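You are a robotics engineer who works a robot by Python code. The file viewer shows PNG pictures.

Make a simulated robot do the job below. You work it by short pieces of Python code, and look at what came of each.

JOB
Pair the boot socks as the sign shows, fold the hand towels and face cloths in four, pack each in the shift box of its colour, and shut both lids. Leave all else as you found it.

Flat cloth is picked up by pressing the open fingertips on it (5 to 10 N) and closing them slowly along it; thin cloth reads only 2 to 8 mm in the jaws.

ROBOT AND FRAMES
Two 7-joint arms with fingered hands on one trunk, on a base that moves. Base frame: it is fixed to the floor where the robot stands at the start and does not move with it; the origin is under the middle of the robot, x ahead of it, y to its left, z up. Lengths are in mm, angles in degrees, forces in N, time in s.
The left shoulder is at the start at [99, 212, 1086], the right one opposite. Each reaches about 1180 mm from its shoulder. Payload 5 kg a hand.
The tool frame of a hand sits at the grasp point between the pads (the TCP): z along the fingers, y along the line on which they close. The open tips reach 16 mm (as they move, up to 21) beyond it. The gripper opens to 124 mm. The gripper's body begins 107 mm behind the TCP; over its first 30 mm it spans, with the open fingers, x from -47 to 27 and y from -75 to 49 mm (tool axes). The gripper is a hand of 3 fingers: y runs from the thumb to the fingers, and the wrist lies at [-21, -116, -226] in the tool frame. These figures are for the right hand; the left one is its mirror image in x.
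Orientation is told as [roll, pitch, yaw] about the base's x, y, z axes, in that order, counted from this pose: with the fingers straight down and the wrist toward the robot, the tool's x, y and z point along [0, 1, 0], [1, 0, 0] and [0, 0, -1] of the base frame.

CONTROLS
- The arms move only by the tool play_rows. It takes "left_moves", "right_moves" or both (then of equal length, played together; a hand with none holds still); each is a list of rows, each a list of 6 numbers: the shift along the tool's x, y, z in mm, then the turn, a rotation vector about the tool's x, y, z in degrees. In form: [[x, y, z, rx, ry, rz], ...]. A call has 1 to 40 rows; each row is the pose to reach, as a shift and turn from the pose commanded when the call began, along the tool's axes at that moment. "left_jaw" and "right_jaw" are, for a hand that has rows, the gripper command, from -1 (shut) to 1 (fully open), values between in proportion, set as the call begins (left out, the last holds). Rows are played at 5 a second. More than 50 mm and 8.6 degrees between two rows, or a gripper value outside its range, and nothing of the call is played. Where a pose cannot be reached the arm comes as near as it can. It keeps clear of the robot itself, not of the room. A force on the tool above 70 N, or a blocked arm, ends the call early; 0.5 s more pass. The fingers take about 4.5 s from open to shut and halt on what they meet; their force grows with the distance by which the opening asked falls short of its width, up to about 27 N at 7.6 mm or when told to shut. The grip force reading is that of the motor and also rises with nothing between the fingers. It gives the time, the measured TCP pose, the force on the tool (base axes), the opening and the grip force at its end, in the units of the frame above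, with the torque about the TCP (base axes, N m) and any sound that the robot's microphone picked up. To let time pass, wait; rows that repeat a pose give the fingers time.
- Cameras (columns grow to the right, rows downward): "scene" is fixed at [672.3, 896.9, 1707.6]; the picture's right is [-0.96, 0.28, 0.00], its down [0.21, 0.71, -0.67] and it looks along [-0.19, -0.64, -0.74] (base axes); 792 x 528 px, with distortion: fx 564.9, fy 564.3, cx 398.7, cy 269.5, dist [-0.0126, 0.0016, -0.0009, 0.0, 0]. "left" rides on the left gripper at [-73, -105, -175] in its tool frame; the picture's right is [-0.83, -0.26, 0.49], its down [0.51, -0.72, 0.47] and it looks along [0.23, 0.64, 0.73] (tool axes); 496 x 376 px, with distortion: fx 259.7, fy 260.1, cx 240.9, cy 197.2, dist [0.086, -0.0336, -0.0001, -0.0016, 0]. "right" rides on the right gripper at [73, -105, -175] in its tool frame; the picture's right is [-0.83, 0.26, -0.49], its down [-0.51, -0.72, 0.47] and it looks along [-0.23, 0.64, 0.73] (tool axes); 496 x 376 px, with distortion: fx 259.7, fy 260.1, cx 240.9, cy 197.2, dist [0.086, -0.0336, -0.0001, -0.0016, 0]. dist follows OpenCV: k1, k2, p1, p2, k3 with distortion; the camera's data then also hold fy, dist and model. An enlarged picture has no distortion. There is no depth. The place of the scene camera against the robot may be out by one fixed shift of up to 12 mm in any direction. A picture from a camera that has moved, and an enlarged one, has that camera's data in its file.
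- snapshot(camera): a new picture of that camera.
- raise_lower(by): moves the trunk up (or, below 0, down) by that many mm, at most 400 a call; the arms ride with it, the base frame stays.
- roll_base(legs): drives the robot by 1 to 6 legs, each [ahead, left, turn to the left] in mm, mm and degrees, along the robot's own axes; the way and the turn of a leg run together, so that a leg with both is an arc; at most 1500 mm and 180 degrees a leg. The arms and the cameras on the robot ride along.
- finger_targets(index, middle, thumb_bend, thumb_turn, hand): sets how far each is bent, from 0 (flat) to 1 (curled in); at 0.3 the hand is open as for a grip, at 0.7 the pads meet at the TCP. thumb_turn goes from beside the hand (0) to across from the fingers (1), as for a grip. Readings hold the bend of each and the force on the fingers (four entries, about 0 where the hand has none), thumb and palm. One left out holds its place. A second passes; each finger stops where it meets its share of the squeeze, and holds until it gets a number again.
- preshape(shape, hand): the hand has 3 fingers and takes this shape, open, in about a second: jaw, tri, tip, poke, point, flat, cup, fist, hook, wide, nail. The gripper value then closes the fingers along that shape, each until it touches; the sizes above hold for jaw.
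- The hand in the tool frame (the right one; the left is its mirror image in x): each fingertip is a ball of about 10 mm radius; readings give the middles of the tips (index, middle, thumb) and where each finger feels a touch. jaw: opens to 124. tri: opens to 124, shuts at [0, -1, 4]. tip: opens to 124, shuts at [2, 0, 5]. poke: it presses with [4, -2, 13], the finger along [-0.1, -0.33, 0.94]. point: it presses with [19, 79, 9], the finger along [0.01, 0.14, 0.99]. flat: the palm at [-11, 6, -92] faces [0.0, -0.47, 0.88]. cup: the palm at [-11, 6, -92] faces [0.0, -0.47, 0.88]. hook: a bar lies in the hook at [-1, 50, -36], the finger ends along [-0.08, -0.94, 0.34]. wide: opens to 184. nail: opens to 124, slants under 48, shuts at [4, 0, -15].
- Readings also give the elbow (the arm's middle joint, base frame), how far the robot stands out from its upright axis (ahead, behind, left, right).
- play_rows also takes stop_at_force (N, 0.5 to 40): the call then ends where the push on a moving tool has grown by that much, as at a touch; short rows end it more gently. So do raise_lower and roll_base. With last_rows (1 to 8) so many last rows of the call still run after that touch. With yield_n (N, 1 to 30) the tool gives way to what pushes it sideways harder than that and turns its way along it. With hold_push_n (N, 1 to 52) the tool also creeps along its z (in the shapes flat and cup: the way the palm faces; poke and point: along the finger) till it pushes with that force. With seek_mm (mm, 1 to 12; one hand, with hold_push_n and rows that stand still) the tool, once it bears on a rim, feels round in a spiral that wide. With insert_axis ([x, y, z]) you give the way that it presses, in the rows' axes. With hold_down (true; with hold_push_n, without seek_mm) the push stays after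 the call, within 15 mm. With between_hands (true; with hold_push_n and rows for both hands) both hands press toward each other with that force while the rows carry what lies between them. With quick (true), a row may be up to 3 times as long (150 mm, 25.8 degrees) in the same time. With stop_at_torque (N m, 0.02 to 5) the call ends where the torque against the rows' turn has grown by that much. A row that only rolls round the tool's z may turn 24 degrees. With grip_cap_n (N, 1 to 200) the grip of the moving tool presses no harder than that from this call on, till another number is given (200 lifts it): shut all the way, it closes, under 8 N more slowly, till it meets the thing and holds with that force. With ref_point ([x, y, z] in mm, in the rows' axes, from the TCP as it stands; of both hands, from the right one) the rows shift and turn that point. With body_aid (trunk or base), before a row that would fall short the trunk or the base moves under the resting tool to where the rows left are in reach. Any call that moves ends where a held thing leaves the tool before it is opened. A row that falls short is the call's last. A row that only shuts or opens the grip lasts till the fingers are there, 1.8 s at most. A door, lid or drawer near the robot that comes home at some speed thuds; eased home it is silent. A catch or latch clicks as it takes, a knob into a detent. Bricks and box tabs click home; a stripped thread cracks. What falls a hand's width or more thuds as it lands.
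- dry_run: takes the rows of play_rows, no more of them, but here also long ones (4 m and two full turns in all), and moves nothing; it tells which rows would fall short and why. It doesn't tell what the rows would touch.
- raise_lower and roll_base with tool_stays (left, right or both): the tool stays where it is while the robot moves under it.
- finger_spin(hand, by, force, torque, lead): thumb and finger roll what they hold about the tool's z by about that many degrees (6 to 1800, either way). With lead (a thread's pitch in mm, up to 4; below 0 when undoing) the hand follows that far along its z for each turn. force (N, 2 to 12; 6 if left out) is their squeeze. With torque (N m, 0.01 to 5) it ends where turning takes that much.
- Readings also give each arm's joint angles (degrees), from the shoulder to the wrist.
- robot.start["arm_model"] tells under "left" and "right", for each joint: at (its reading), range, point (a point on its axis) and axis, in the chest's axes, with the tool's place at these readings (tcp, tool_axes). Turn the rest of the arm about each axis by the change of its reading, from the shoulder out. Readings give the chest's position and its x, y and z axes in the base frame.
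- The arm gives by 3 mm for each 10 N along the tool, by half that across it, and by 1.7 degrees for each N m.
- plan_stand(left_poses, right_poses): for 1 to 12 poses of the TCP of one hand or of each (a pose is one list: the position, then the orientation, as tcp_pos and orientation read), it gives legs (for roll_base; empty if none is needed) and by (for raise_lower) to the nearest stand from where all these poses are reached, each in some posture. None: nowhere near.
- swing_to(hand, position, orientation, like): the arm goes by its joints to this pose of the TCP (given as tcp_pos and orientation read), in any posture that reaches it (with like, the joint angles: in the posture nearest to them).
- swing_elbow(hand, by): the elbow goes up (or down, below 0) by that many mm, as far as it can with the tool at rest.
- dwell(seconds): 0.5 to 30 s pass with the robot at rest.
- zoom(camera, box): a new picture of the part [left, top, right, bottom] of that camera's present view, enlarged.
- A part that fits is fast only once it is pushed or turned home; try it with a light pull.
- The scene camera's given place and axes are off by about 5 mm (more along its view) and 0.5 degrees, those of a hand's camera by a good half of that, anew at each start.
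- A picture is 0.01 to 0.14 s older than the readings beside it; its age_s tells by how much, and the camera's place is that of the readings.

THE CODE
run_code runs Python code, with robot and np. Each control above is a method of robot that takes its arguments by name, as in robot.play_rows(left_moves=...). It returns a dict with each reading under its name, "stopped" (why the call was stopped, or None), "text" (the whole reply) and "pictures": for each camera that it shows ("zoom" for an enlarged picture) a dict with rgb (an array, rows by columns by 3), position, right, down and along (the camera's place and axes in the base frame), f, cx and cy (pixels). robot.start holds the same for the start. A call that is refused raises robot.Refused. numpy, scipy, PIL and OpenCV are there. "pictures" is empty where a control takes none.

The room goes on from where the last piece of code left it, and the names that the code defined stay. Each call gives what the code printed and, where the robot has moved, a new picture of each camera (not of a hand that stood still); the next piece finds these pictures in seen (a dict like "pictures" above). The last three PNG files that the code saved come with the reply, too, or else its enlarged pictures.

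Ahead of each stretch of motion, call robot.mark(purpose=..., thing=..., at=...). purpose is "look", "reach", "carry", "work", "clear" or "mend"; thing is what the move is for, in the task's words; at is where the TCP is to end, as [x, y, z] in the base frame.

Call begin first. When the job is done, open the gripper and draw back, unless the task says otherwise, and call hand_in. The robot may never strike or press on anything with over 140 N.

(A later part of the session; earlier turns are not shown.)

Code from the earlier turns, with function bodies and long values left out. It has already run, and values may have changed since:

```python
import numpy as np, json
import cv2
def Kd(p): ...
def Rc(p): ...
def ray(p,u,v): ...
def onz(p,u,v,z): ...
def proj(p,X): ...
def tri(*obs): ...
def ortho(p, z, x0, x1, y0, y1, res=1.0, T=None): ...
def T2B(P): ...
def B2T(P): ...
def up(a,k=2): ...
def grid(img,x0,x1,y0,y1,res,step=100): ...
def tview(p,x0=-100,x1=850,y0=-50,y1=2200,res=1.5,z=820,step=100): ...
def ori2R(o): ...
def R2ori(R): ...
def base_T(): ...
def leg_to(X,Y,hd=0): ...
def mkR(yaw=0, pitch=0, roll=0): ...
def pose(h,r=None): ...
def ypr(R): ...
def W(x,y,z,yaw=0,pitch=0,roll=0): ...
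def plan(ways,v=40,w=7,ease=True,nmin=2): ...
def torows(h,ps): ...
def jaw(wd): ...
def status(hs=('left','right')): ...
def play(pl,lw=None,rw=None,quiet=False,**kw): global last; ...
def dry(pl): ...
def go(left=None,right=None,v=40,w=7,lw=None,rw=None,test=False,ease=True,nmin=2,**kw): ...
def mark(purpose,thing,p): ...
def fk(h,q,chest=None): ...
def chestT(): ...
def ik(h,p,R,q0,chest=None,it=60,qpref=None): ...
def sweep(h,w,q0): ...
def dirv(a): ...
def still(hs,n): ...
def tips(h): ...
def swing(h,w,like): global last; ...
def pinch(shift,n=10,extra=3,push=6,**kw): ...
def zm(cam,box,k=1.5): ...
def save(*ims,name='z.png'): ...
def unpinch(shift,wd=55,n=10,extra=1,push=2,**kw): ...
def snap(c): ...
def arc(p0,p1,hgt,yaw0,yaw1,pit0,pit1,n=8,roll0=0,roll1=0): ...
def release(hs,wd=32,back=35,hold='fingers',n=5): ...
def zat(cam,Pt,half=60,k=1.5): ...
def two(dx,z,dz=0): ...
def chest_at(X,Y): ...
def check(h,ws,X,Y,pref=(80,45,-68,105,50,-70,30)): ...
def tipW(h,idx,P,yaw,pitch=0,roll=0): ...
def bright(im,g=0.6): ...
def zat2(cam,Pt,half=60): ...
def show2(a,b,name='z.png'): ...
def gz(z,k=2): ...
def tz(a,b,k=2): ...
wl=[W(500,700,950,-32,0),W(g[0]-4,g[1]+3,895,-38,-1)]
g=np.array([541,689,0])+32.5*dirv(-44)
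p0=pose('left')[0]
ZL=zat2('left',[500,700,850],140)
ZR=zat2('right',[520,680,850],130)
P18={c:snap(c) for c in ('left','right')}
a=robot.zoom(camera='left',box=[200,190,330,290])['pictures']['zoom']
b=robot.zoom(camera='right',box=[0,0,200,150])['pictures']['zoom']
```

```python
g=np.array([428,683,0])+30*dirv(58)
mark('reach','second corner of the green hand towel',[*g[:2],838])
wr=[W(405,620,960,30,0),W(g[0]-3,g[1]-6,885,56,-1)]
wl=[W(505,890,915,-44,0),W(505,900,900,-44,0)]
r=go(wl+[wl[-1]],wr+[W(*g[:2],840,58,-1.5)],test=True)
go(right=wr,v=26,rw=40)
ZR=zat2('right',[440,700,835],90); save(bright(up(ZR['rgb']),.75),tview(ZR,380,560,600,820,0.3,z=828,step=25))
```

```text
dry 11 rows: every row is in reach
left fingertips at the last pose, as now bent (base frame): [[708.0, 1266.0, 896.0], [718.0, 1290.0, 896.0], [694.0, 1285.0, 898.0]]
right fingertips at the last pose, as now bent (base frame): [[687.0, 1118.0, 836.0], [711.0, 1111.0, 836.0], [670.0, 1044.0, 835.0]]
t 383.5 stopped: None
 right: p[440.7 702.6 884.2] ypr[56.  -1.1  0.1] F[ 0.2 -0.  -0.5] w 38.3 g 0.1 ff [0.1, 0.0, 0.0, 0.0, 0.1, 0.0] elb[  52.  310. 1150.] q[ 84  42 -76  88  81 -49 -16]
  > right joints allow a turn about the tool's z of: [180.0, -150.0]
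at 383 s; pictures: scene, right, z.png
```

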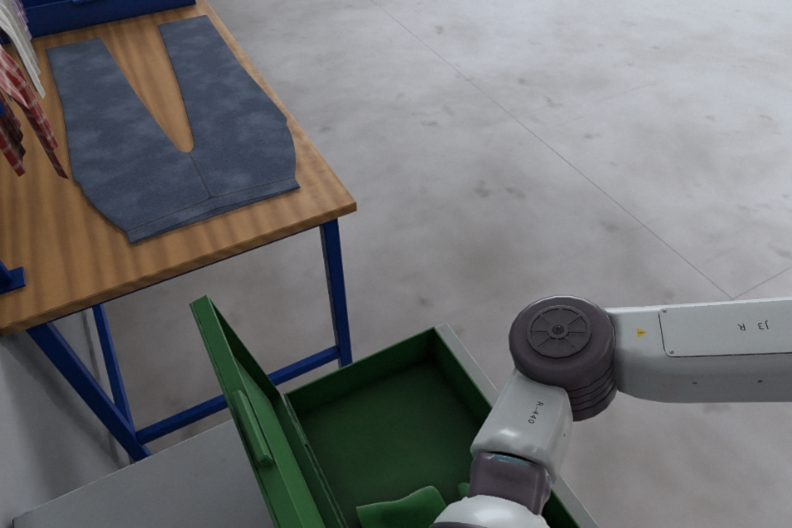

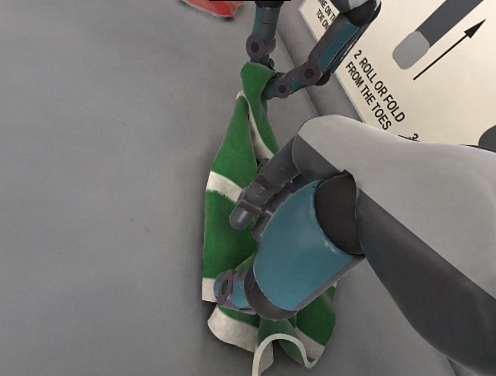

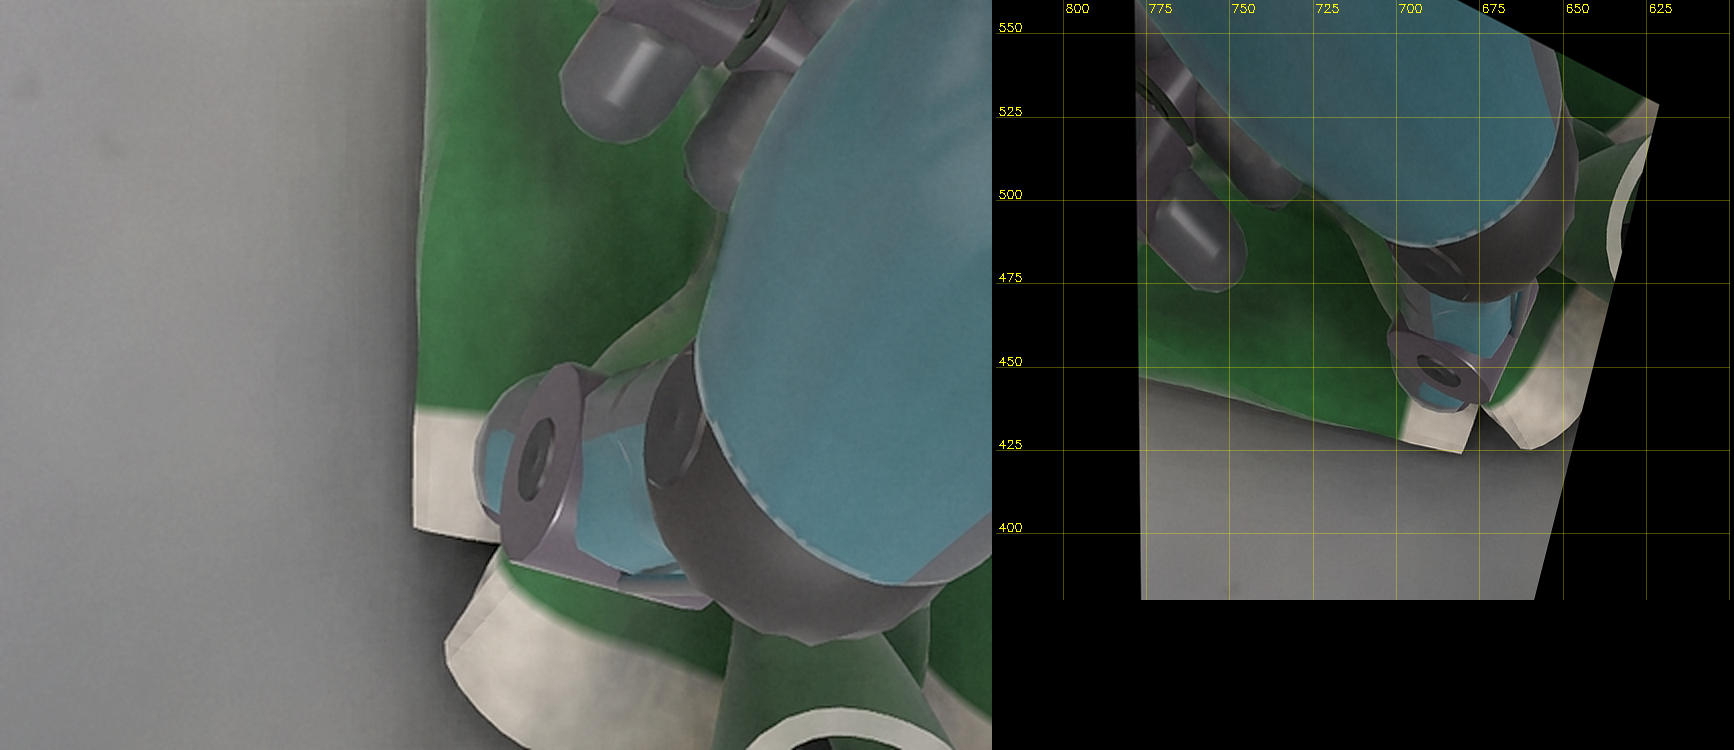

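```python
g=np.array([426,686,0])+30*dirv(54)
go(right=[W(*g[:2],843,54,-1.5)],v=14,quiet=True)
play(still(['right'],5),hold_push_n=7)
mark('work','pinch the second corner of the green hand towel',[*g[:2],838])
pinch({'right':17},n=7,extra=3,push=7)
p0=pose('right')[0]
go(right=[W(p0[0]-12,p0[1]+2,868,54,0),W(p0[0]-30,p0[1]+2,880,54,0)],v=12)
ZR=zat2('right',[430,715,860],100); ZL=zat2('left',[430,715,860],70); show2(ZR,ZL)
```

```text
t 386.2 stopped: None
 right: p[444.6 710.4 840.7] ypr[54.  -1.7 -0.2] F[-1.2  0.2  7.2] w 39.6 g 0.0 ff [0.1, 0.0, 0.0, 0.0, 0.0, 0.0] elb[  51.4  321.5 1128. ] q[ 82  40 -76  86  77 -45 -14]
  > left_mean force: [0.6, -0.22, -0.33]
  > right_mean force: [-0.09, -0.02, 4.1]
  > right joints allow a turn about the tool's z of: [180.0, -150.0]
t 388.8 stopped: None
 right: p[453.8 723.7 841.3] ypr[53.9 -1.5 -0.2] F[-0.6 -0.4  6.6] w 2.6 g 26.9 ff [0.0, 0.0, 0.1, 0.1, 0.1, 0.1] elb[  60.7  334.7 1126.2] q[ 82  38 -76  84  77 -46 -14]
  > left_mean force: [0.45, -0.3, -0.48]
  > right_mean force: [-0.29, 0.37, 6.63]
  > right joints allow a turn about the tool's z of: [160.0, -150.0]
t 390.5 stopped: None
 right: p[423.8 726.3 876.4] ypr[53.8 -0.1  0.1] F[-0.3  0.5 -0.5] w 0.3 g 27.6 ff [0.0, 0.1, 0.0, 0.0, 0.0, 0.0] elb[  53.5  315.9 1141.1] q[ 83  41 -76  91  74 -50  -8]
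  > right joints allow a turn about the tool's z of: [170.0, -160.0]
at 391 s; pictures: scene, right, z.png
```

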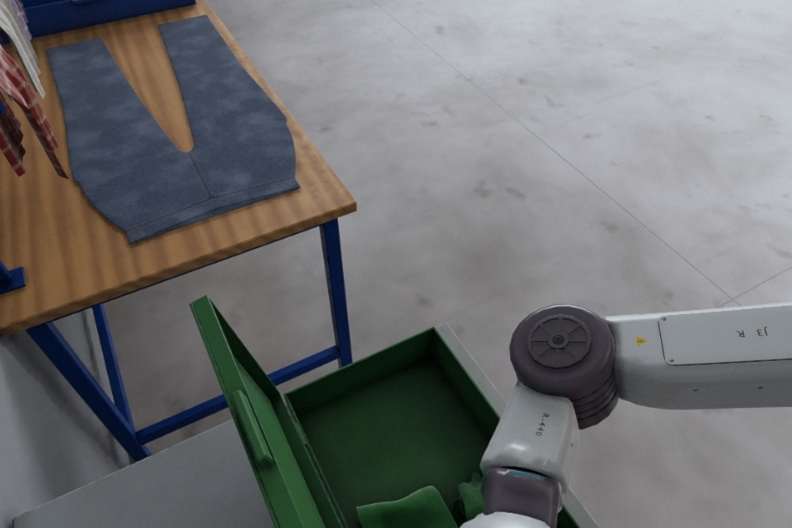

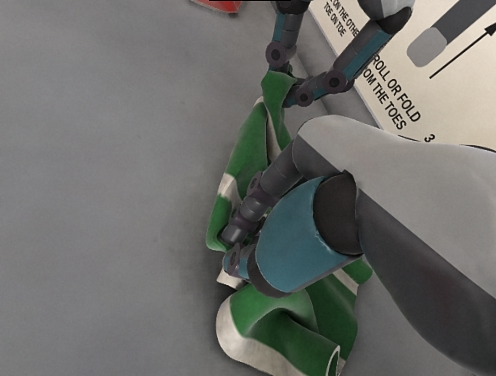

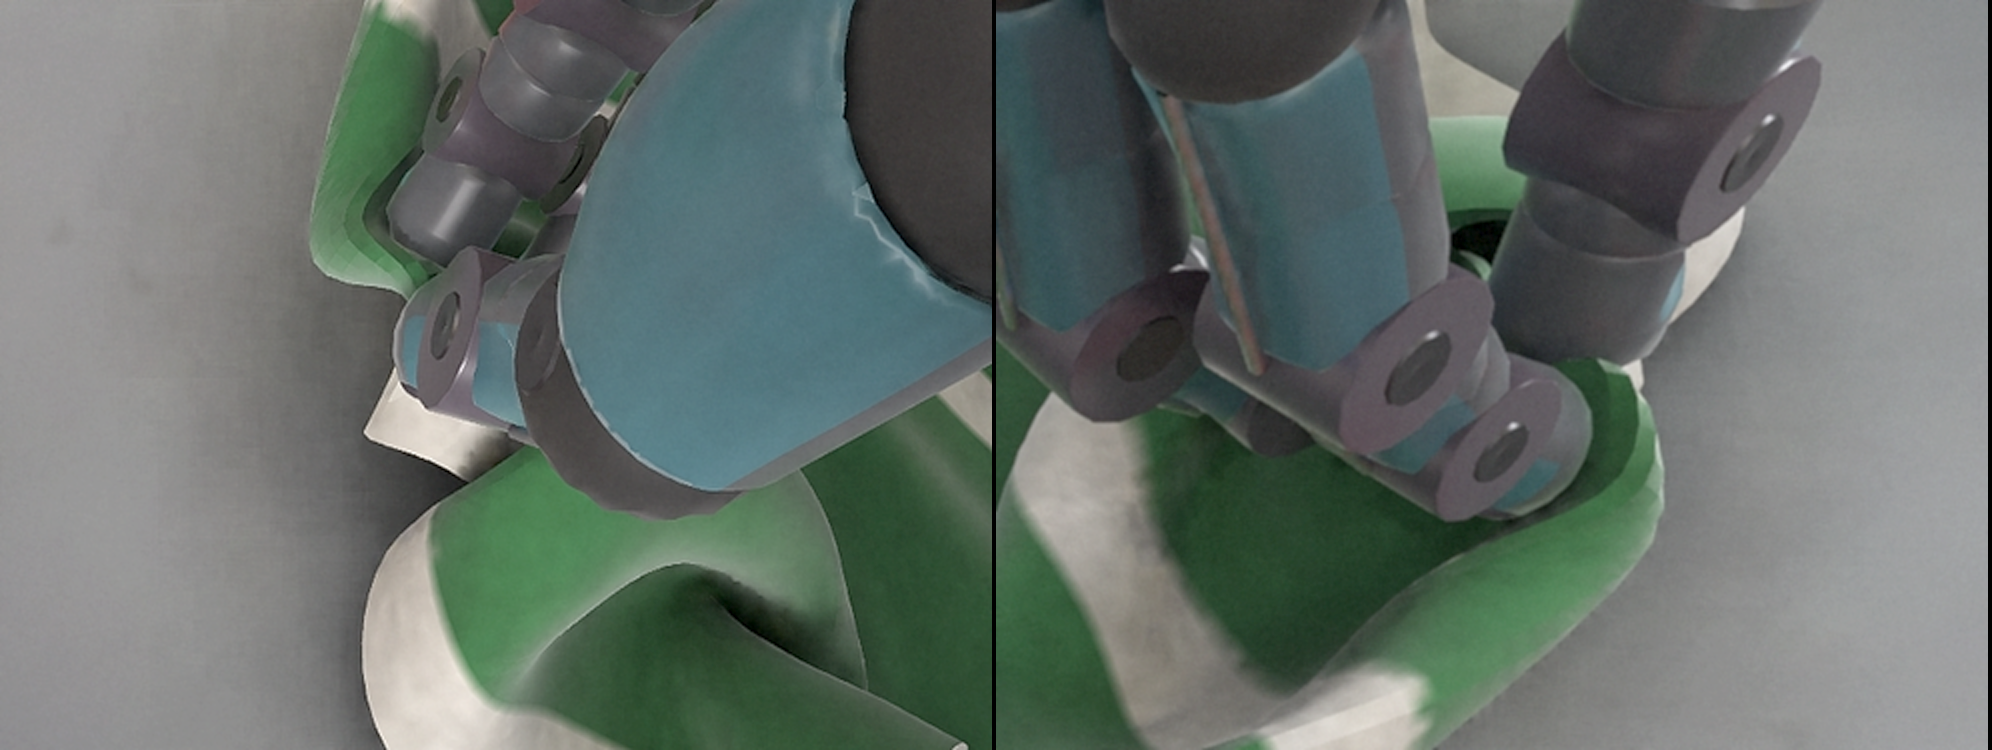

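```python
mark('mend','long edge of the green hand towel caught under the corner',[310,550,880])
pL=pose('left')[0]
go(left=[W(pL[0]-5,pL[1]+12,880,-44,0)],v=14,quiet=True)
p,R=pose('left')
play({'left':[(p+[-1*i,1.5*i,z],R) for i,z in enumerate((0,0,1,3,6,12,22,38,55))]},lw=50,quiet=True)
go([W(470,930,975,-44,0),W(420,960,1000,-44,0)],[W(370,645,880,52,0),W(305,550,885,48,0)],v=18)
P19={c:snap(c) for c in ('left','right')}
save(tview(P19['left'],250,760,450,1000,0.65,z=830,step=50),tview(P19['right'],250,760,450,1000,0.65,z=830,step=50),name='a.png')
```

```text
t 398.7 stopped: None
 left: p[420.5 959.4 999.4] ypr[-44.   -0.3   0.1] F[ 0.4 -0.2  0.2] w 50.8 g 0.1 ff [0.0, 0.0, 0.0, 0.1, 0.1, 0.0] elb[  32.4 1362.  1183. ] q[ 87  48 -68 100  72 -59   5]
 right: p[305.5 549.8 885.4] ypr[48.3  0.1  0.1] F[ 0.3  0.4 -0.7] w 0.3 g 27.5 ff [0.0, 0.2, 0.1, 0.1, 0.0, 0.0] elb[ -98.4  180.4 1191.2] q[ 77  66 -74 109  78 -44  -8]
  > left joints allow a turn about the tool's z of: [170.0, -160.0]
  > right joints allow a turn about the tool's z of: [160.0, -170.0]
at 399 s; pictures: scene, right, left, a.png
```

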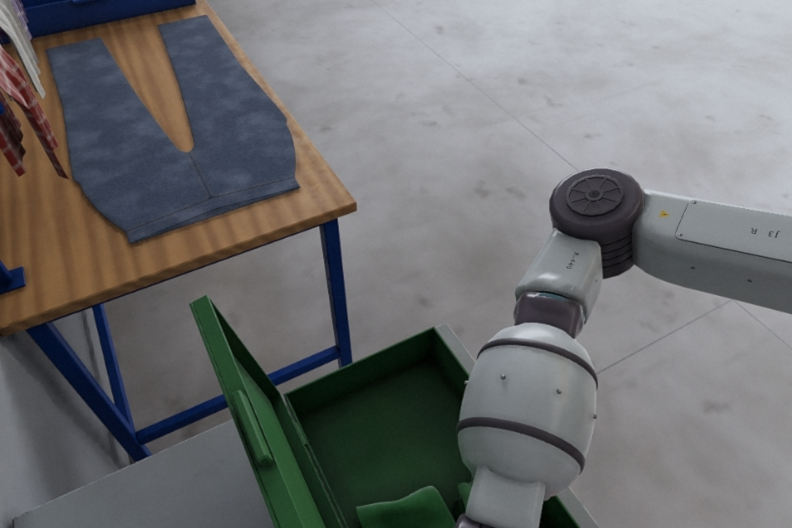

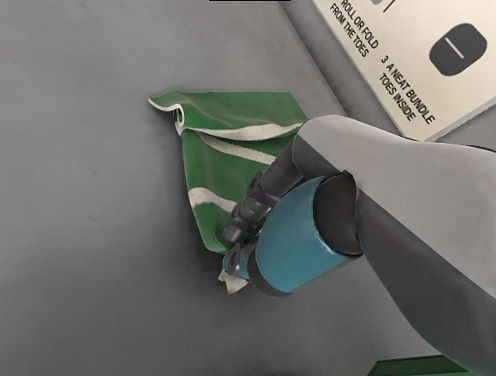

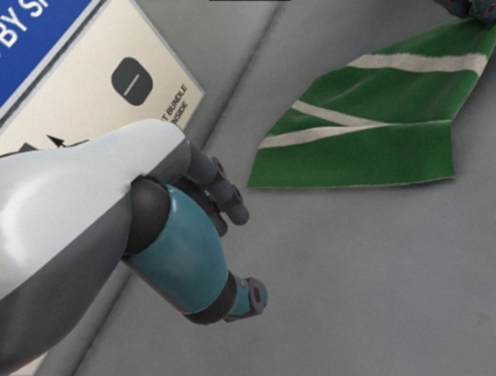

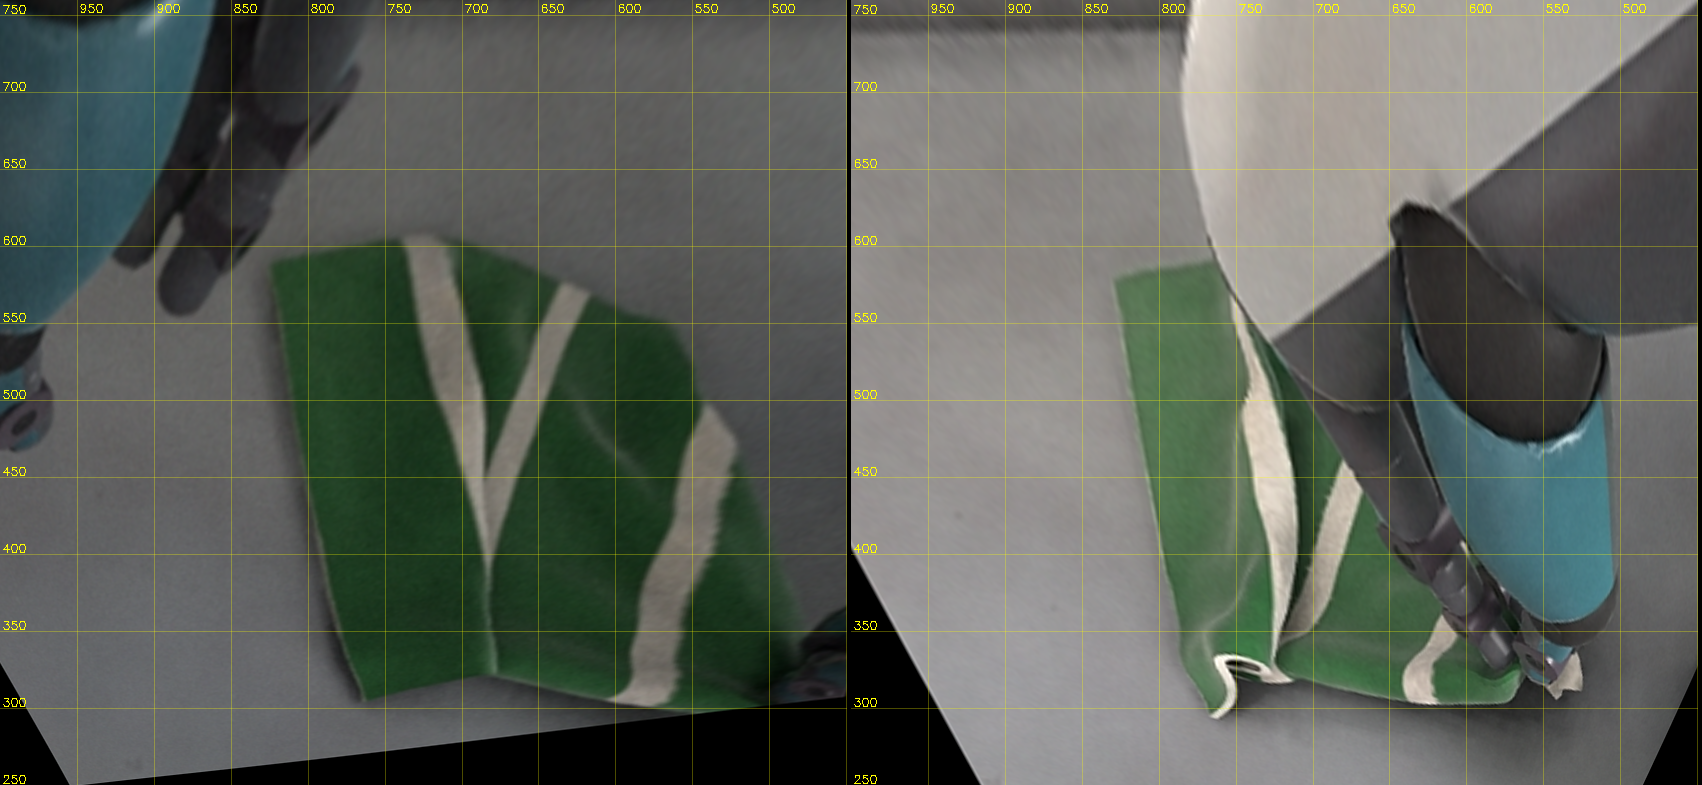

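```python
ZR=zat2('right',[320,720,840],42); ZL=zat2('left',[330,730,840],55); save(gz(ZL),gz(ZR))
```

```text
at 399 s; pictures: z.png
```

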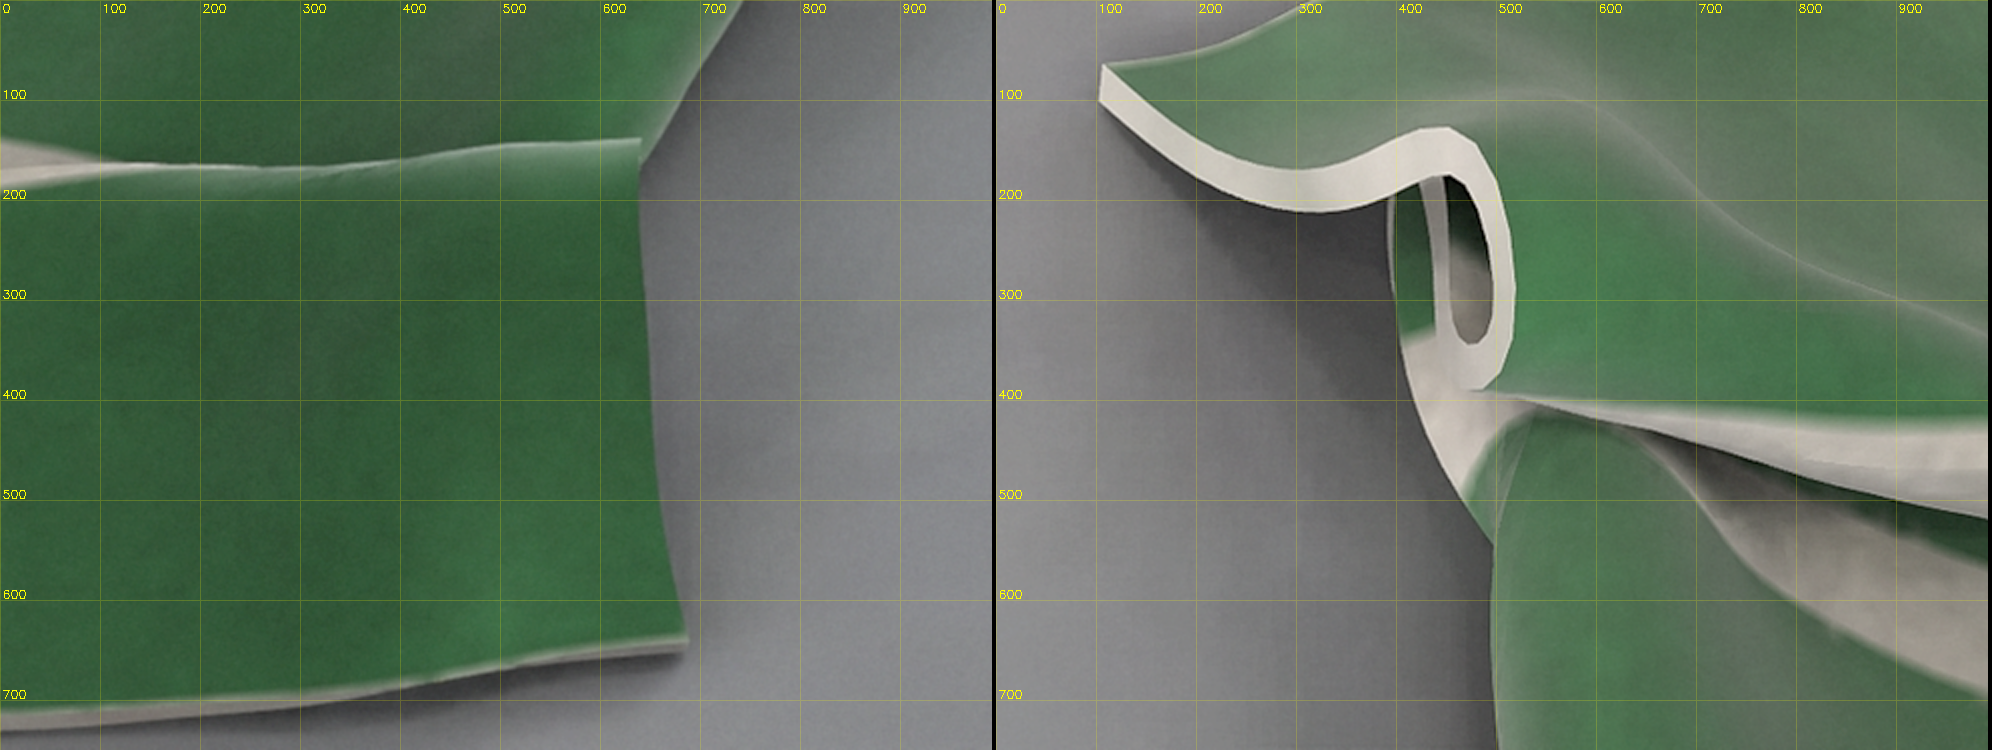

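```python
g=np.array([311,757,0])+32.5*dirv(2)
mark('reach','corner of the green hand towel',[*g[:2],838])
go(left=[W(370,830,925,-15,0),W(g[0],g[1]+3,875,0,-1),W(*g[:2],842,2,-1.5)],v=26,lw=45,quiet=True)
play(still(['left'],4),hold_push_n=5)
p,R=pose('left')
mark('work','pull the pleat out of the green hand towel',[p[0],p[1]+115,838])
play({'left':[(p+[0,y,0],R) for y in (6,18,33,48,63,78,93,106,115)]},hold_push_n=5)
P19={c:snap(c) for c in ('left','right')}
save(tview(P19['left'],250,700,450,1000,0.65,z=830,step=50),tview(P19['right'],250,700,450,1000,0.65,z=830,step=50),name='a.png')
```

```text
t 403.0 stopped: None
 left: p[342.8 758.2 837.8] ypr[ 1.8 -1.7 -0.1] F[-0.2 -0.4  4.1] w 45.5 g 0.1 ff [0.0, 0.1, 0.0, 0.0, 0.0, 0.0] elb[  78.8 1196.  1048.1] q[ 74  25 -78 105  20 -85  78]
  > left_mean force: [0.11, 0.01, 2.22]
  > right_mean force: [-0.12, 0.27, -0.42]
  > left joints allow a turn about the tool's z of: [240.0, -100.0]
t 405.3 stopped: None
 left: p[342.6 872.4 836. ] ypr[ 1.8 -1.4 -0.2] F[-0.3 -1.9  4.4] w 44.2 g 0.0 ff [0.0, 0.0, 0.1, 0.1, 0.0, 0.0] elb[  29.8 1289.9 1062. ] q[ 71  38 -74 111  22 -79  73]
  > left joints allow a turn about the tool's z of: [230.0, -100.0]
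at 405 s; pictures: scene, left, a.png
```

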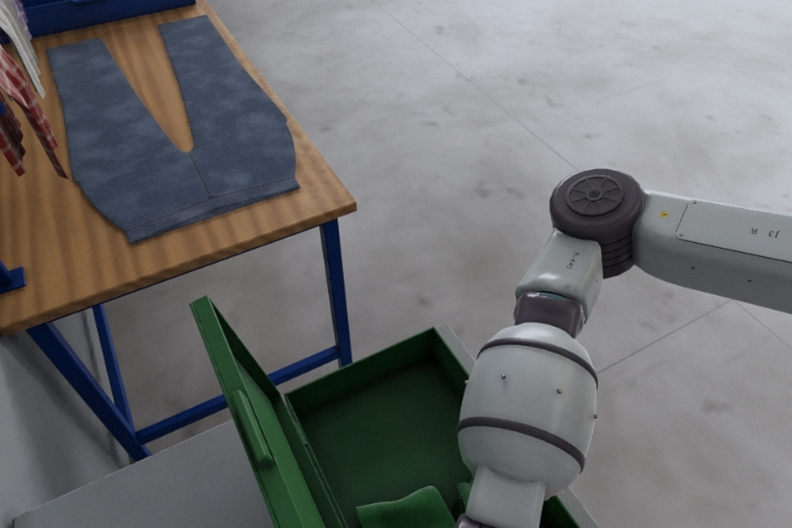

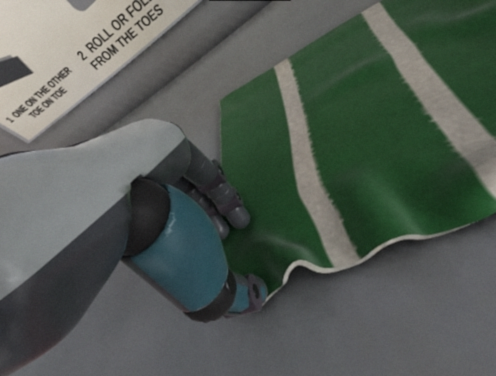

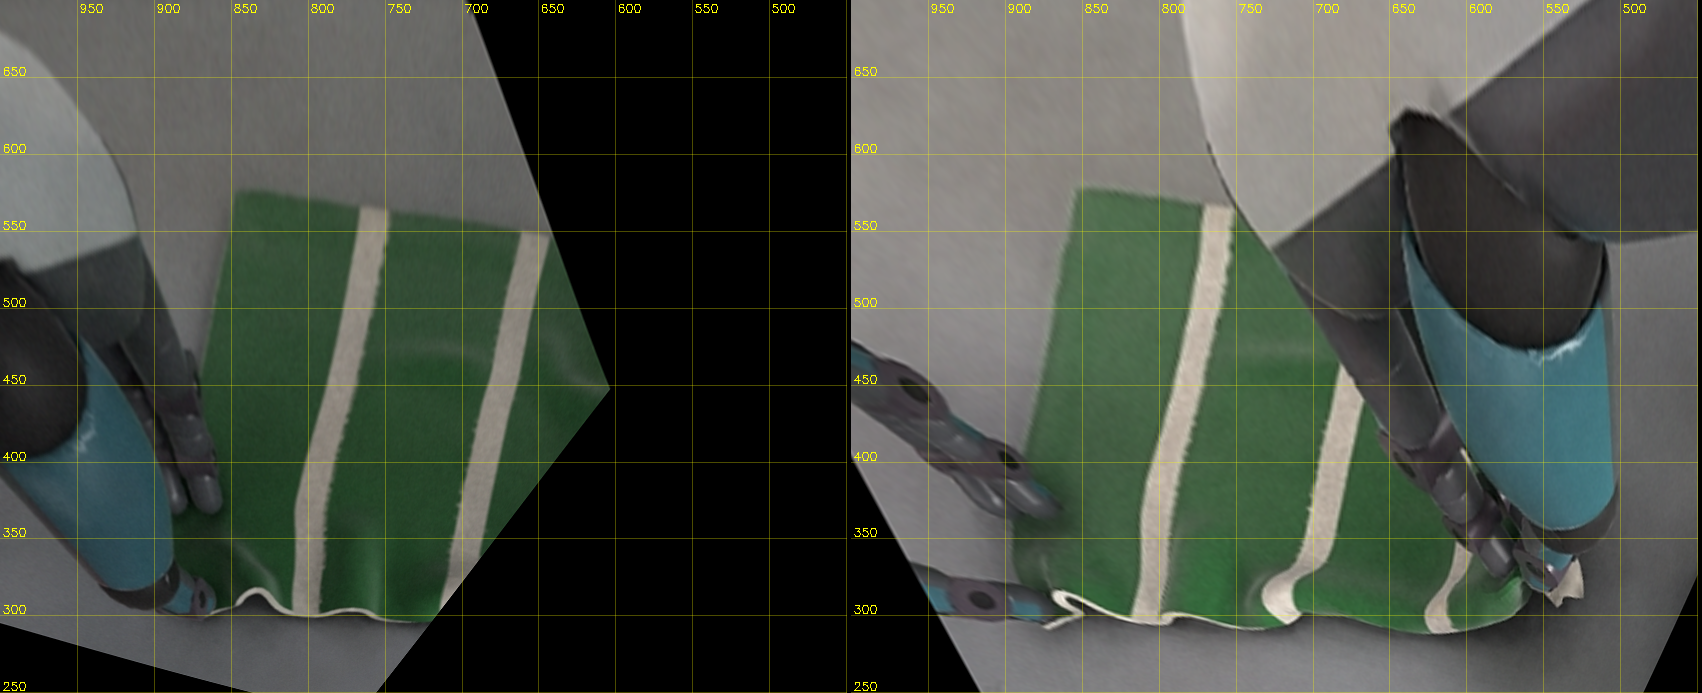

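```python
mark('work','pinch the corner of the green hand towel',[362,872,836])
pinch({'left':[18,3,0]},n=8,extra=3,push=7)
p0=pose('left')[0]
mark('work','lift the green hand towel to hang flat',[470,1000,1130])
go([W(p0[0],p0[1]+14,880,0,0),W(385,935,960,-5,0)],[W(325,553,905,45,0),W(380,585,962,42,0)],v=18)
save(bright(up(snap('left')['rgb']),.8),bright(up(snap('right')['rgb']),.8))
```

```text
t 408.0 stopped: None
 left: p[359.8 876.  836.1] ypr[ 1.9 -1.6 -0.1] F[-1.1 -0.5  6.3] w 0.0 g 27.1 ff [0.0, 0.0, 0.1, 0.1, 0.0, 0.0] elb[  33.1 1287.  1062.8] q[ 72  37 -73 108  23 -78  72]
  > left_mean force: [-0.34, -0.34, 6.5]
  > right_mean force: [-0.07, 0.19, -0.44]
  > left joints allow a turn about the tool's z of: [230.0, -100.0]
t 410.7 stopped: None
 left: p[386.7 935.1 956.9] ypr[-5.1  0.2  0.3] F[ 0.1 -0.3 -0.5] w 0.0 g 26.7 ff [0.0, 0.0, 0.1, 0.0, 0.0, 0.0] elb[  35.8 1335.6 1131.9] q[ 80  44 -67 111  39 -78  58]
 right: p[380.4 585.1 961.7] ypr[41.8  0.1 -0.3] F[ 0.3 -0.1 -0.5] w 0.3 g 26.9 ff [0.1, 0.0, 0.0, 0.0, 0.0, 0.0] elb[ -35.7  213.7 1196.2] q[ 85  58 -72 104  75 -53   2]
  > left joints allow a turn about the tool's z of: [220.0, -110.0]
  > right joints allow a turn about the tool's z of: [160.0, -170.0]
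at 411 s; pictures: scene, right, left, z.png
```

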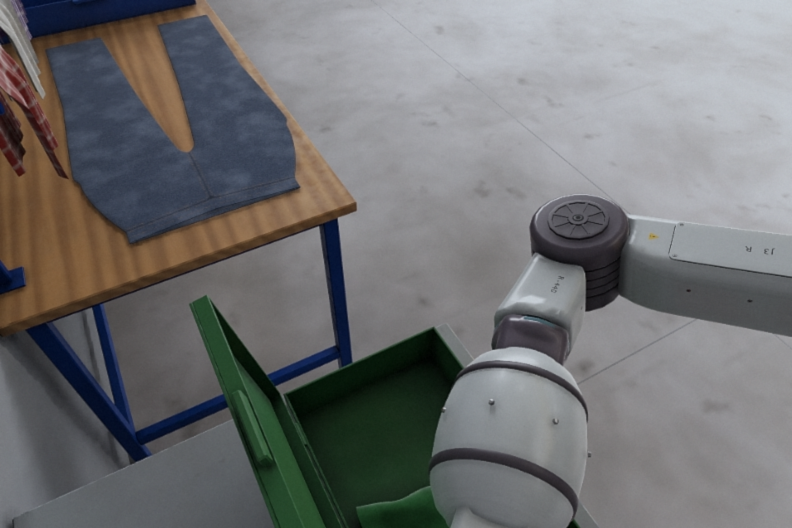

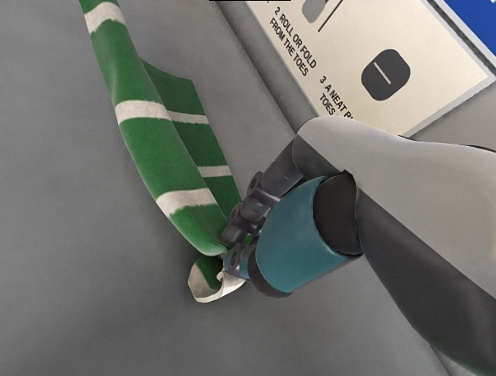

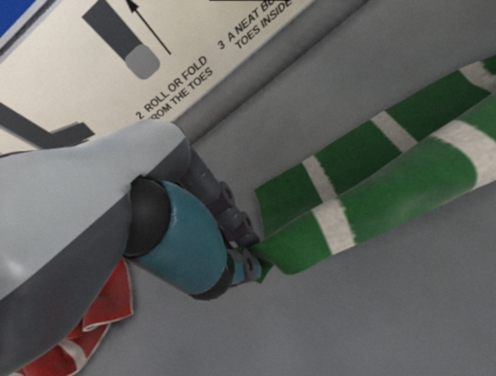

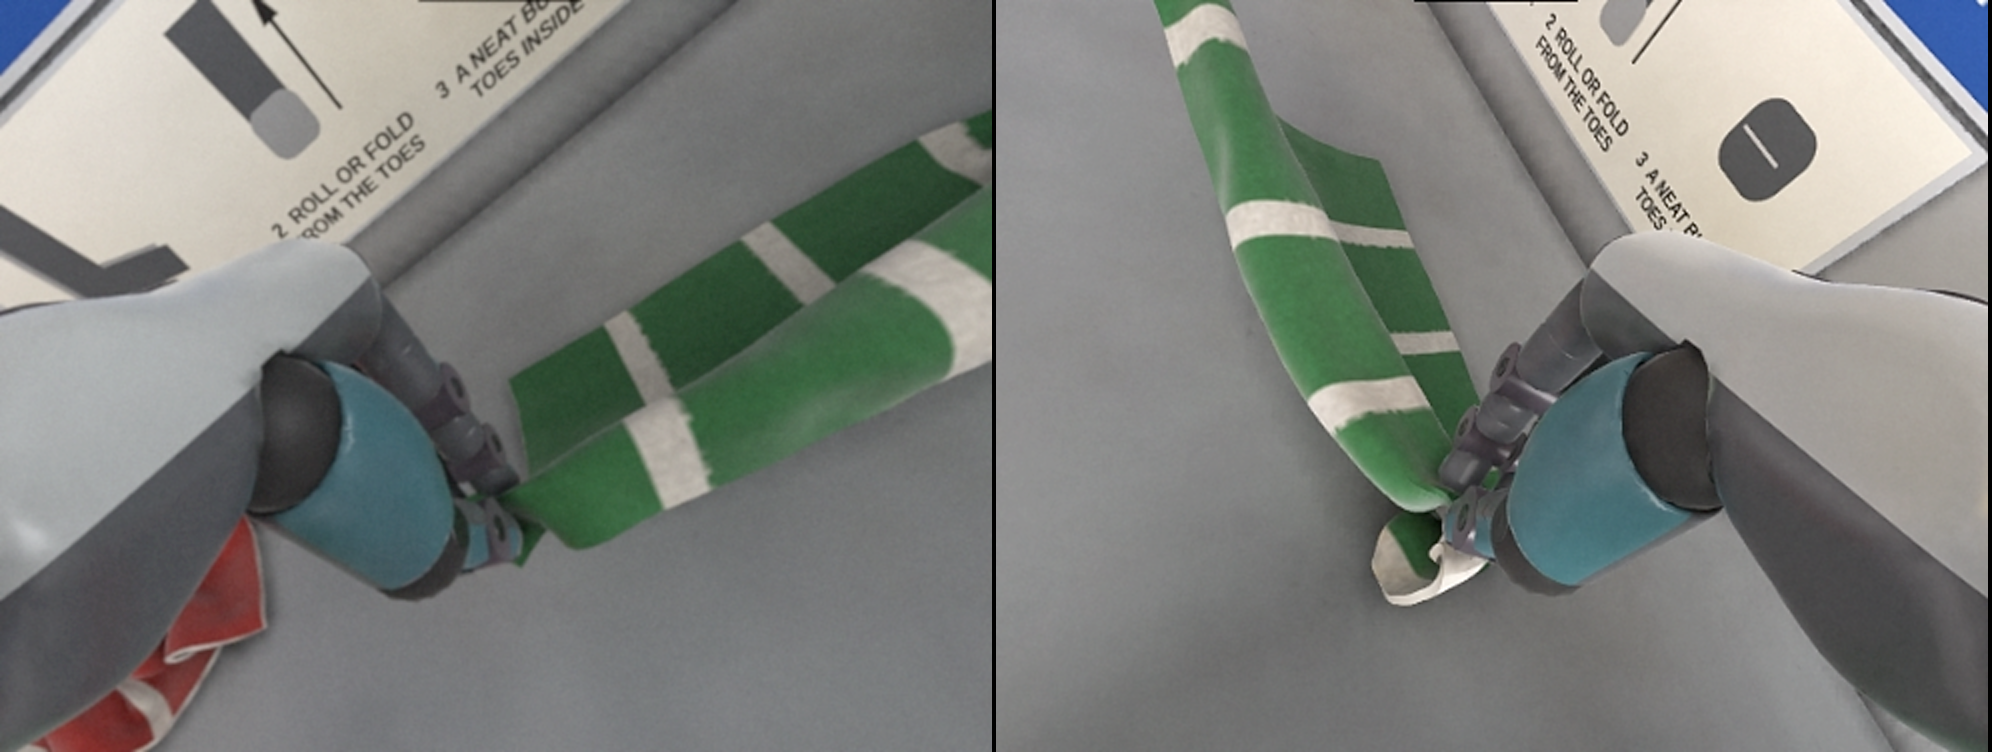

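```python
go([W(440,965,1050,-6,0),W(480,995,1115,-8,0)],[W(436,608,1052,36,0),W(476,635,1117,30,0)],v=20)
save(bright(up(snap('left')['rgb']),.8),bright(up(snap('right')['rgb']),.8))
```

```text
t 413.7 stopped: None
 left: p[ 479.6  995.9 1114.8] ypr[-7.8  0.2 -0.3] F[-0.2 -0.5 -0.5] w 0.0 g 27.3 ff [0.1, 0.0, 0.0, 0.1, 0.1, 0.0] elb[  68.9 1332.3 1211.1] q[ 93  44 -61  98  55 -80  40]
 right: p[ 475.3  634.2 1117.4] ypr[30.1 -0.2 -0.2] F[-0.4  0.7 -0.9] w 0.0 g 27.3 ff [0.0, 0.0, 0.0, 0.1, 0.0, 0.1] elb[  54.5  278.8 1245.9] q[ 98  46 -68  94  73 -67  16]
  > left joints allow a turn about the tool's z of: [190.0, -150.0]
  > right joints allow a turn about the tool's z of: [170.0, -160.0]
at 414 s; pictures: scene, right, left, z.png
```

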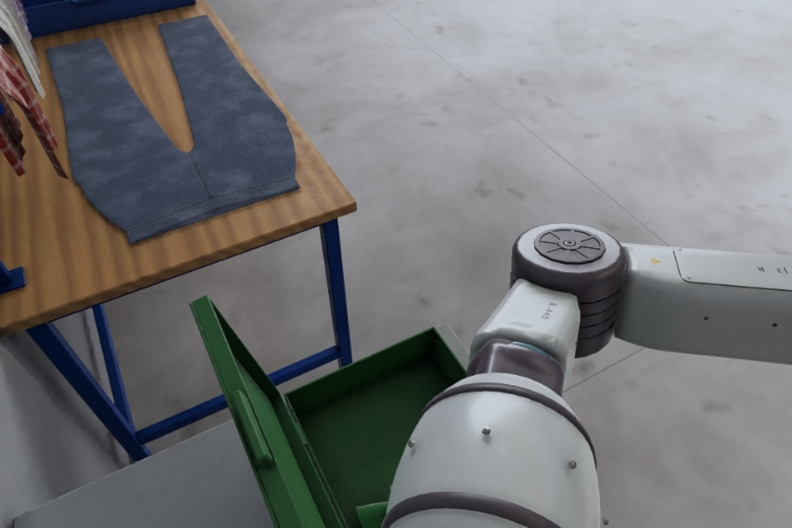

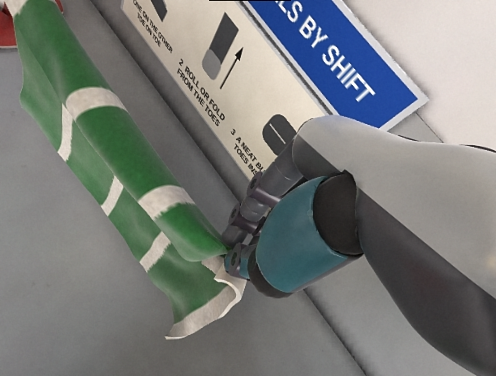

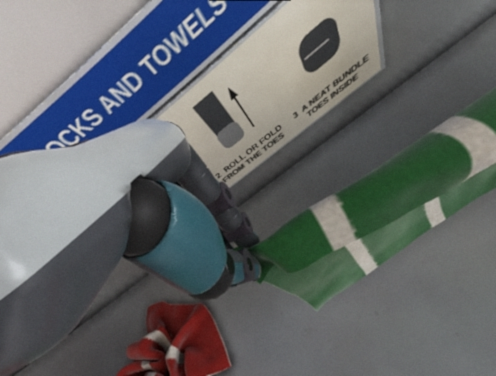

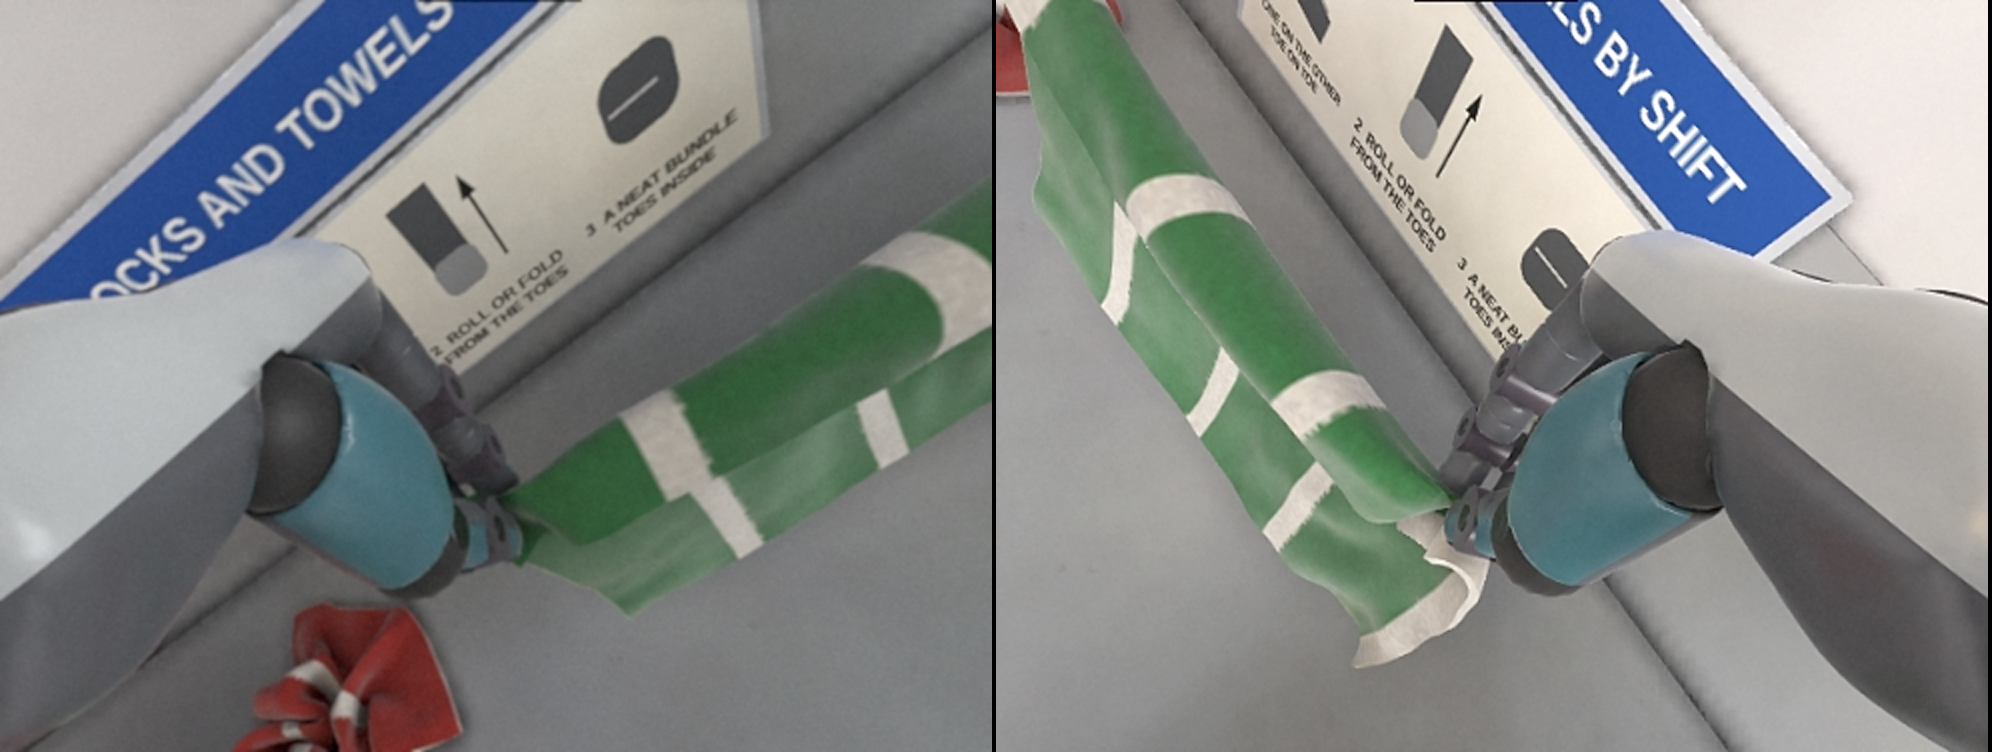

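```python
status()
```

```text
t 413.7 stopped: None
 left: p[ 479.6  995.9 1114.8] ypr[-7.8  0.2 -0.3] F[-0.2 -0.5 -0.5] w 0.0 g 27.3 ff [0.1, 0.0, 0.0, 0.1, 0.1, 0.0] elb[  68.9 1332.3 1211.1] q[ 93  44 -61  98  55 -80  40]
 right: p[ 475.3  634.2 1117.4] ypr[30.1 -0.2 -0.2] F[-0.4  0.7 -0.9] w 0.0 g 27.3 ff [0.0, 0.0, 0.0, 0.1, 0.0, 0.1] elb[  54.5  278.8 1245.9] q[ 98  46 -68  94  73 -67  16]
  > left joints allow a turn about the tool's z of: [190.0, -150.0]
  > right joints allow a turn about the tool's z of: [170.0, -160.0]
at 414 s; pictures: none, as the robot has not moved
```

```python
ps=snap('scene'); pl_=snap('left'); pr_=snap('right')
save(cv2.resize(ps['rgb'],None,fx=1.6,fy=1.6,interpolation=cv2.INTER_CUBIC),name='a.png')
save(cv2.resize(pl_['rgb'],None,fx=1.5,fy=1.5),cv2.resize(pr_['rgb'],None,fx=1.5,fy=1.5),name='b.png')
save(tview(ps,-100,850,-50,1600,1.5),name='c.png')
```

```text
at 417 s; pictures: a.png, b.png, c.png
```

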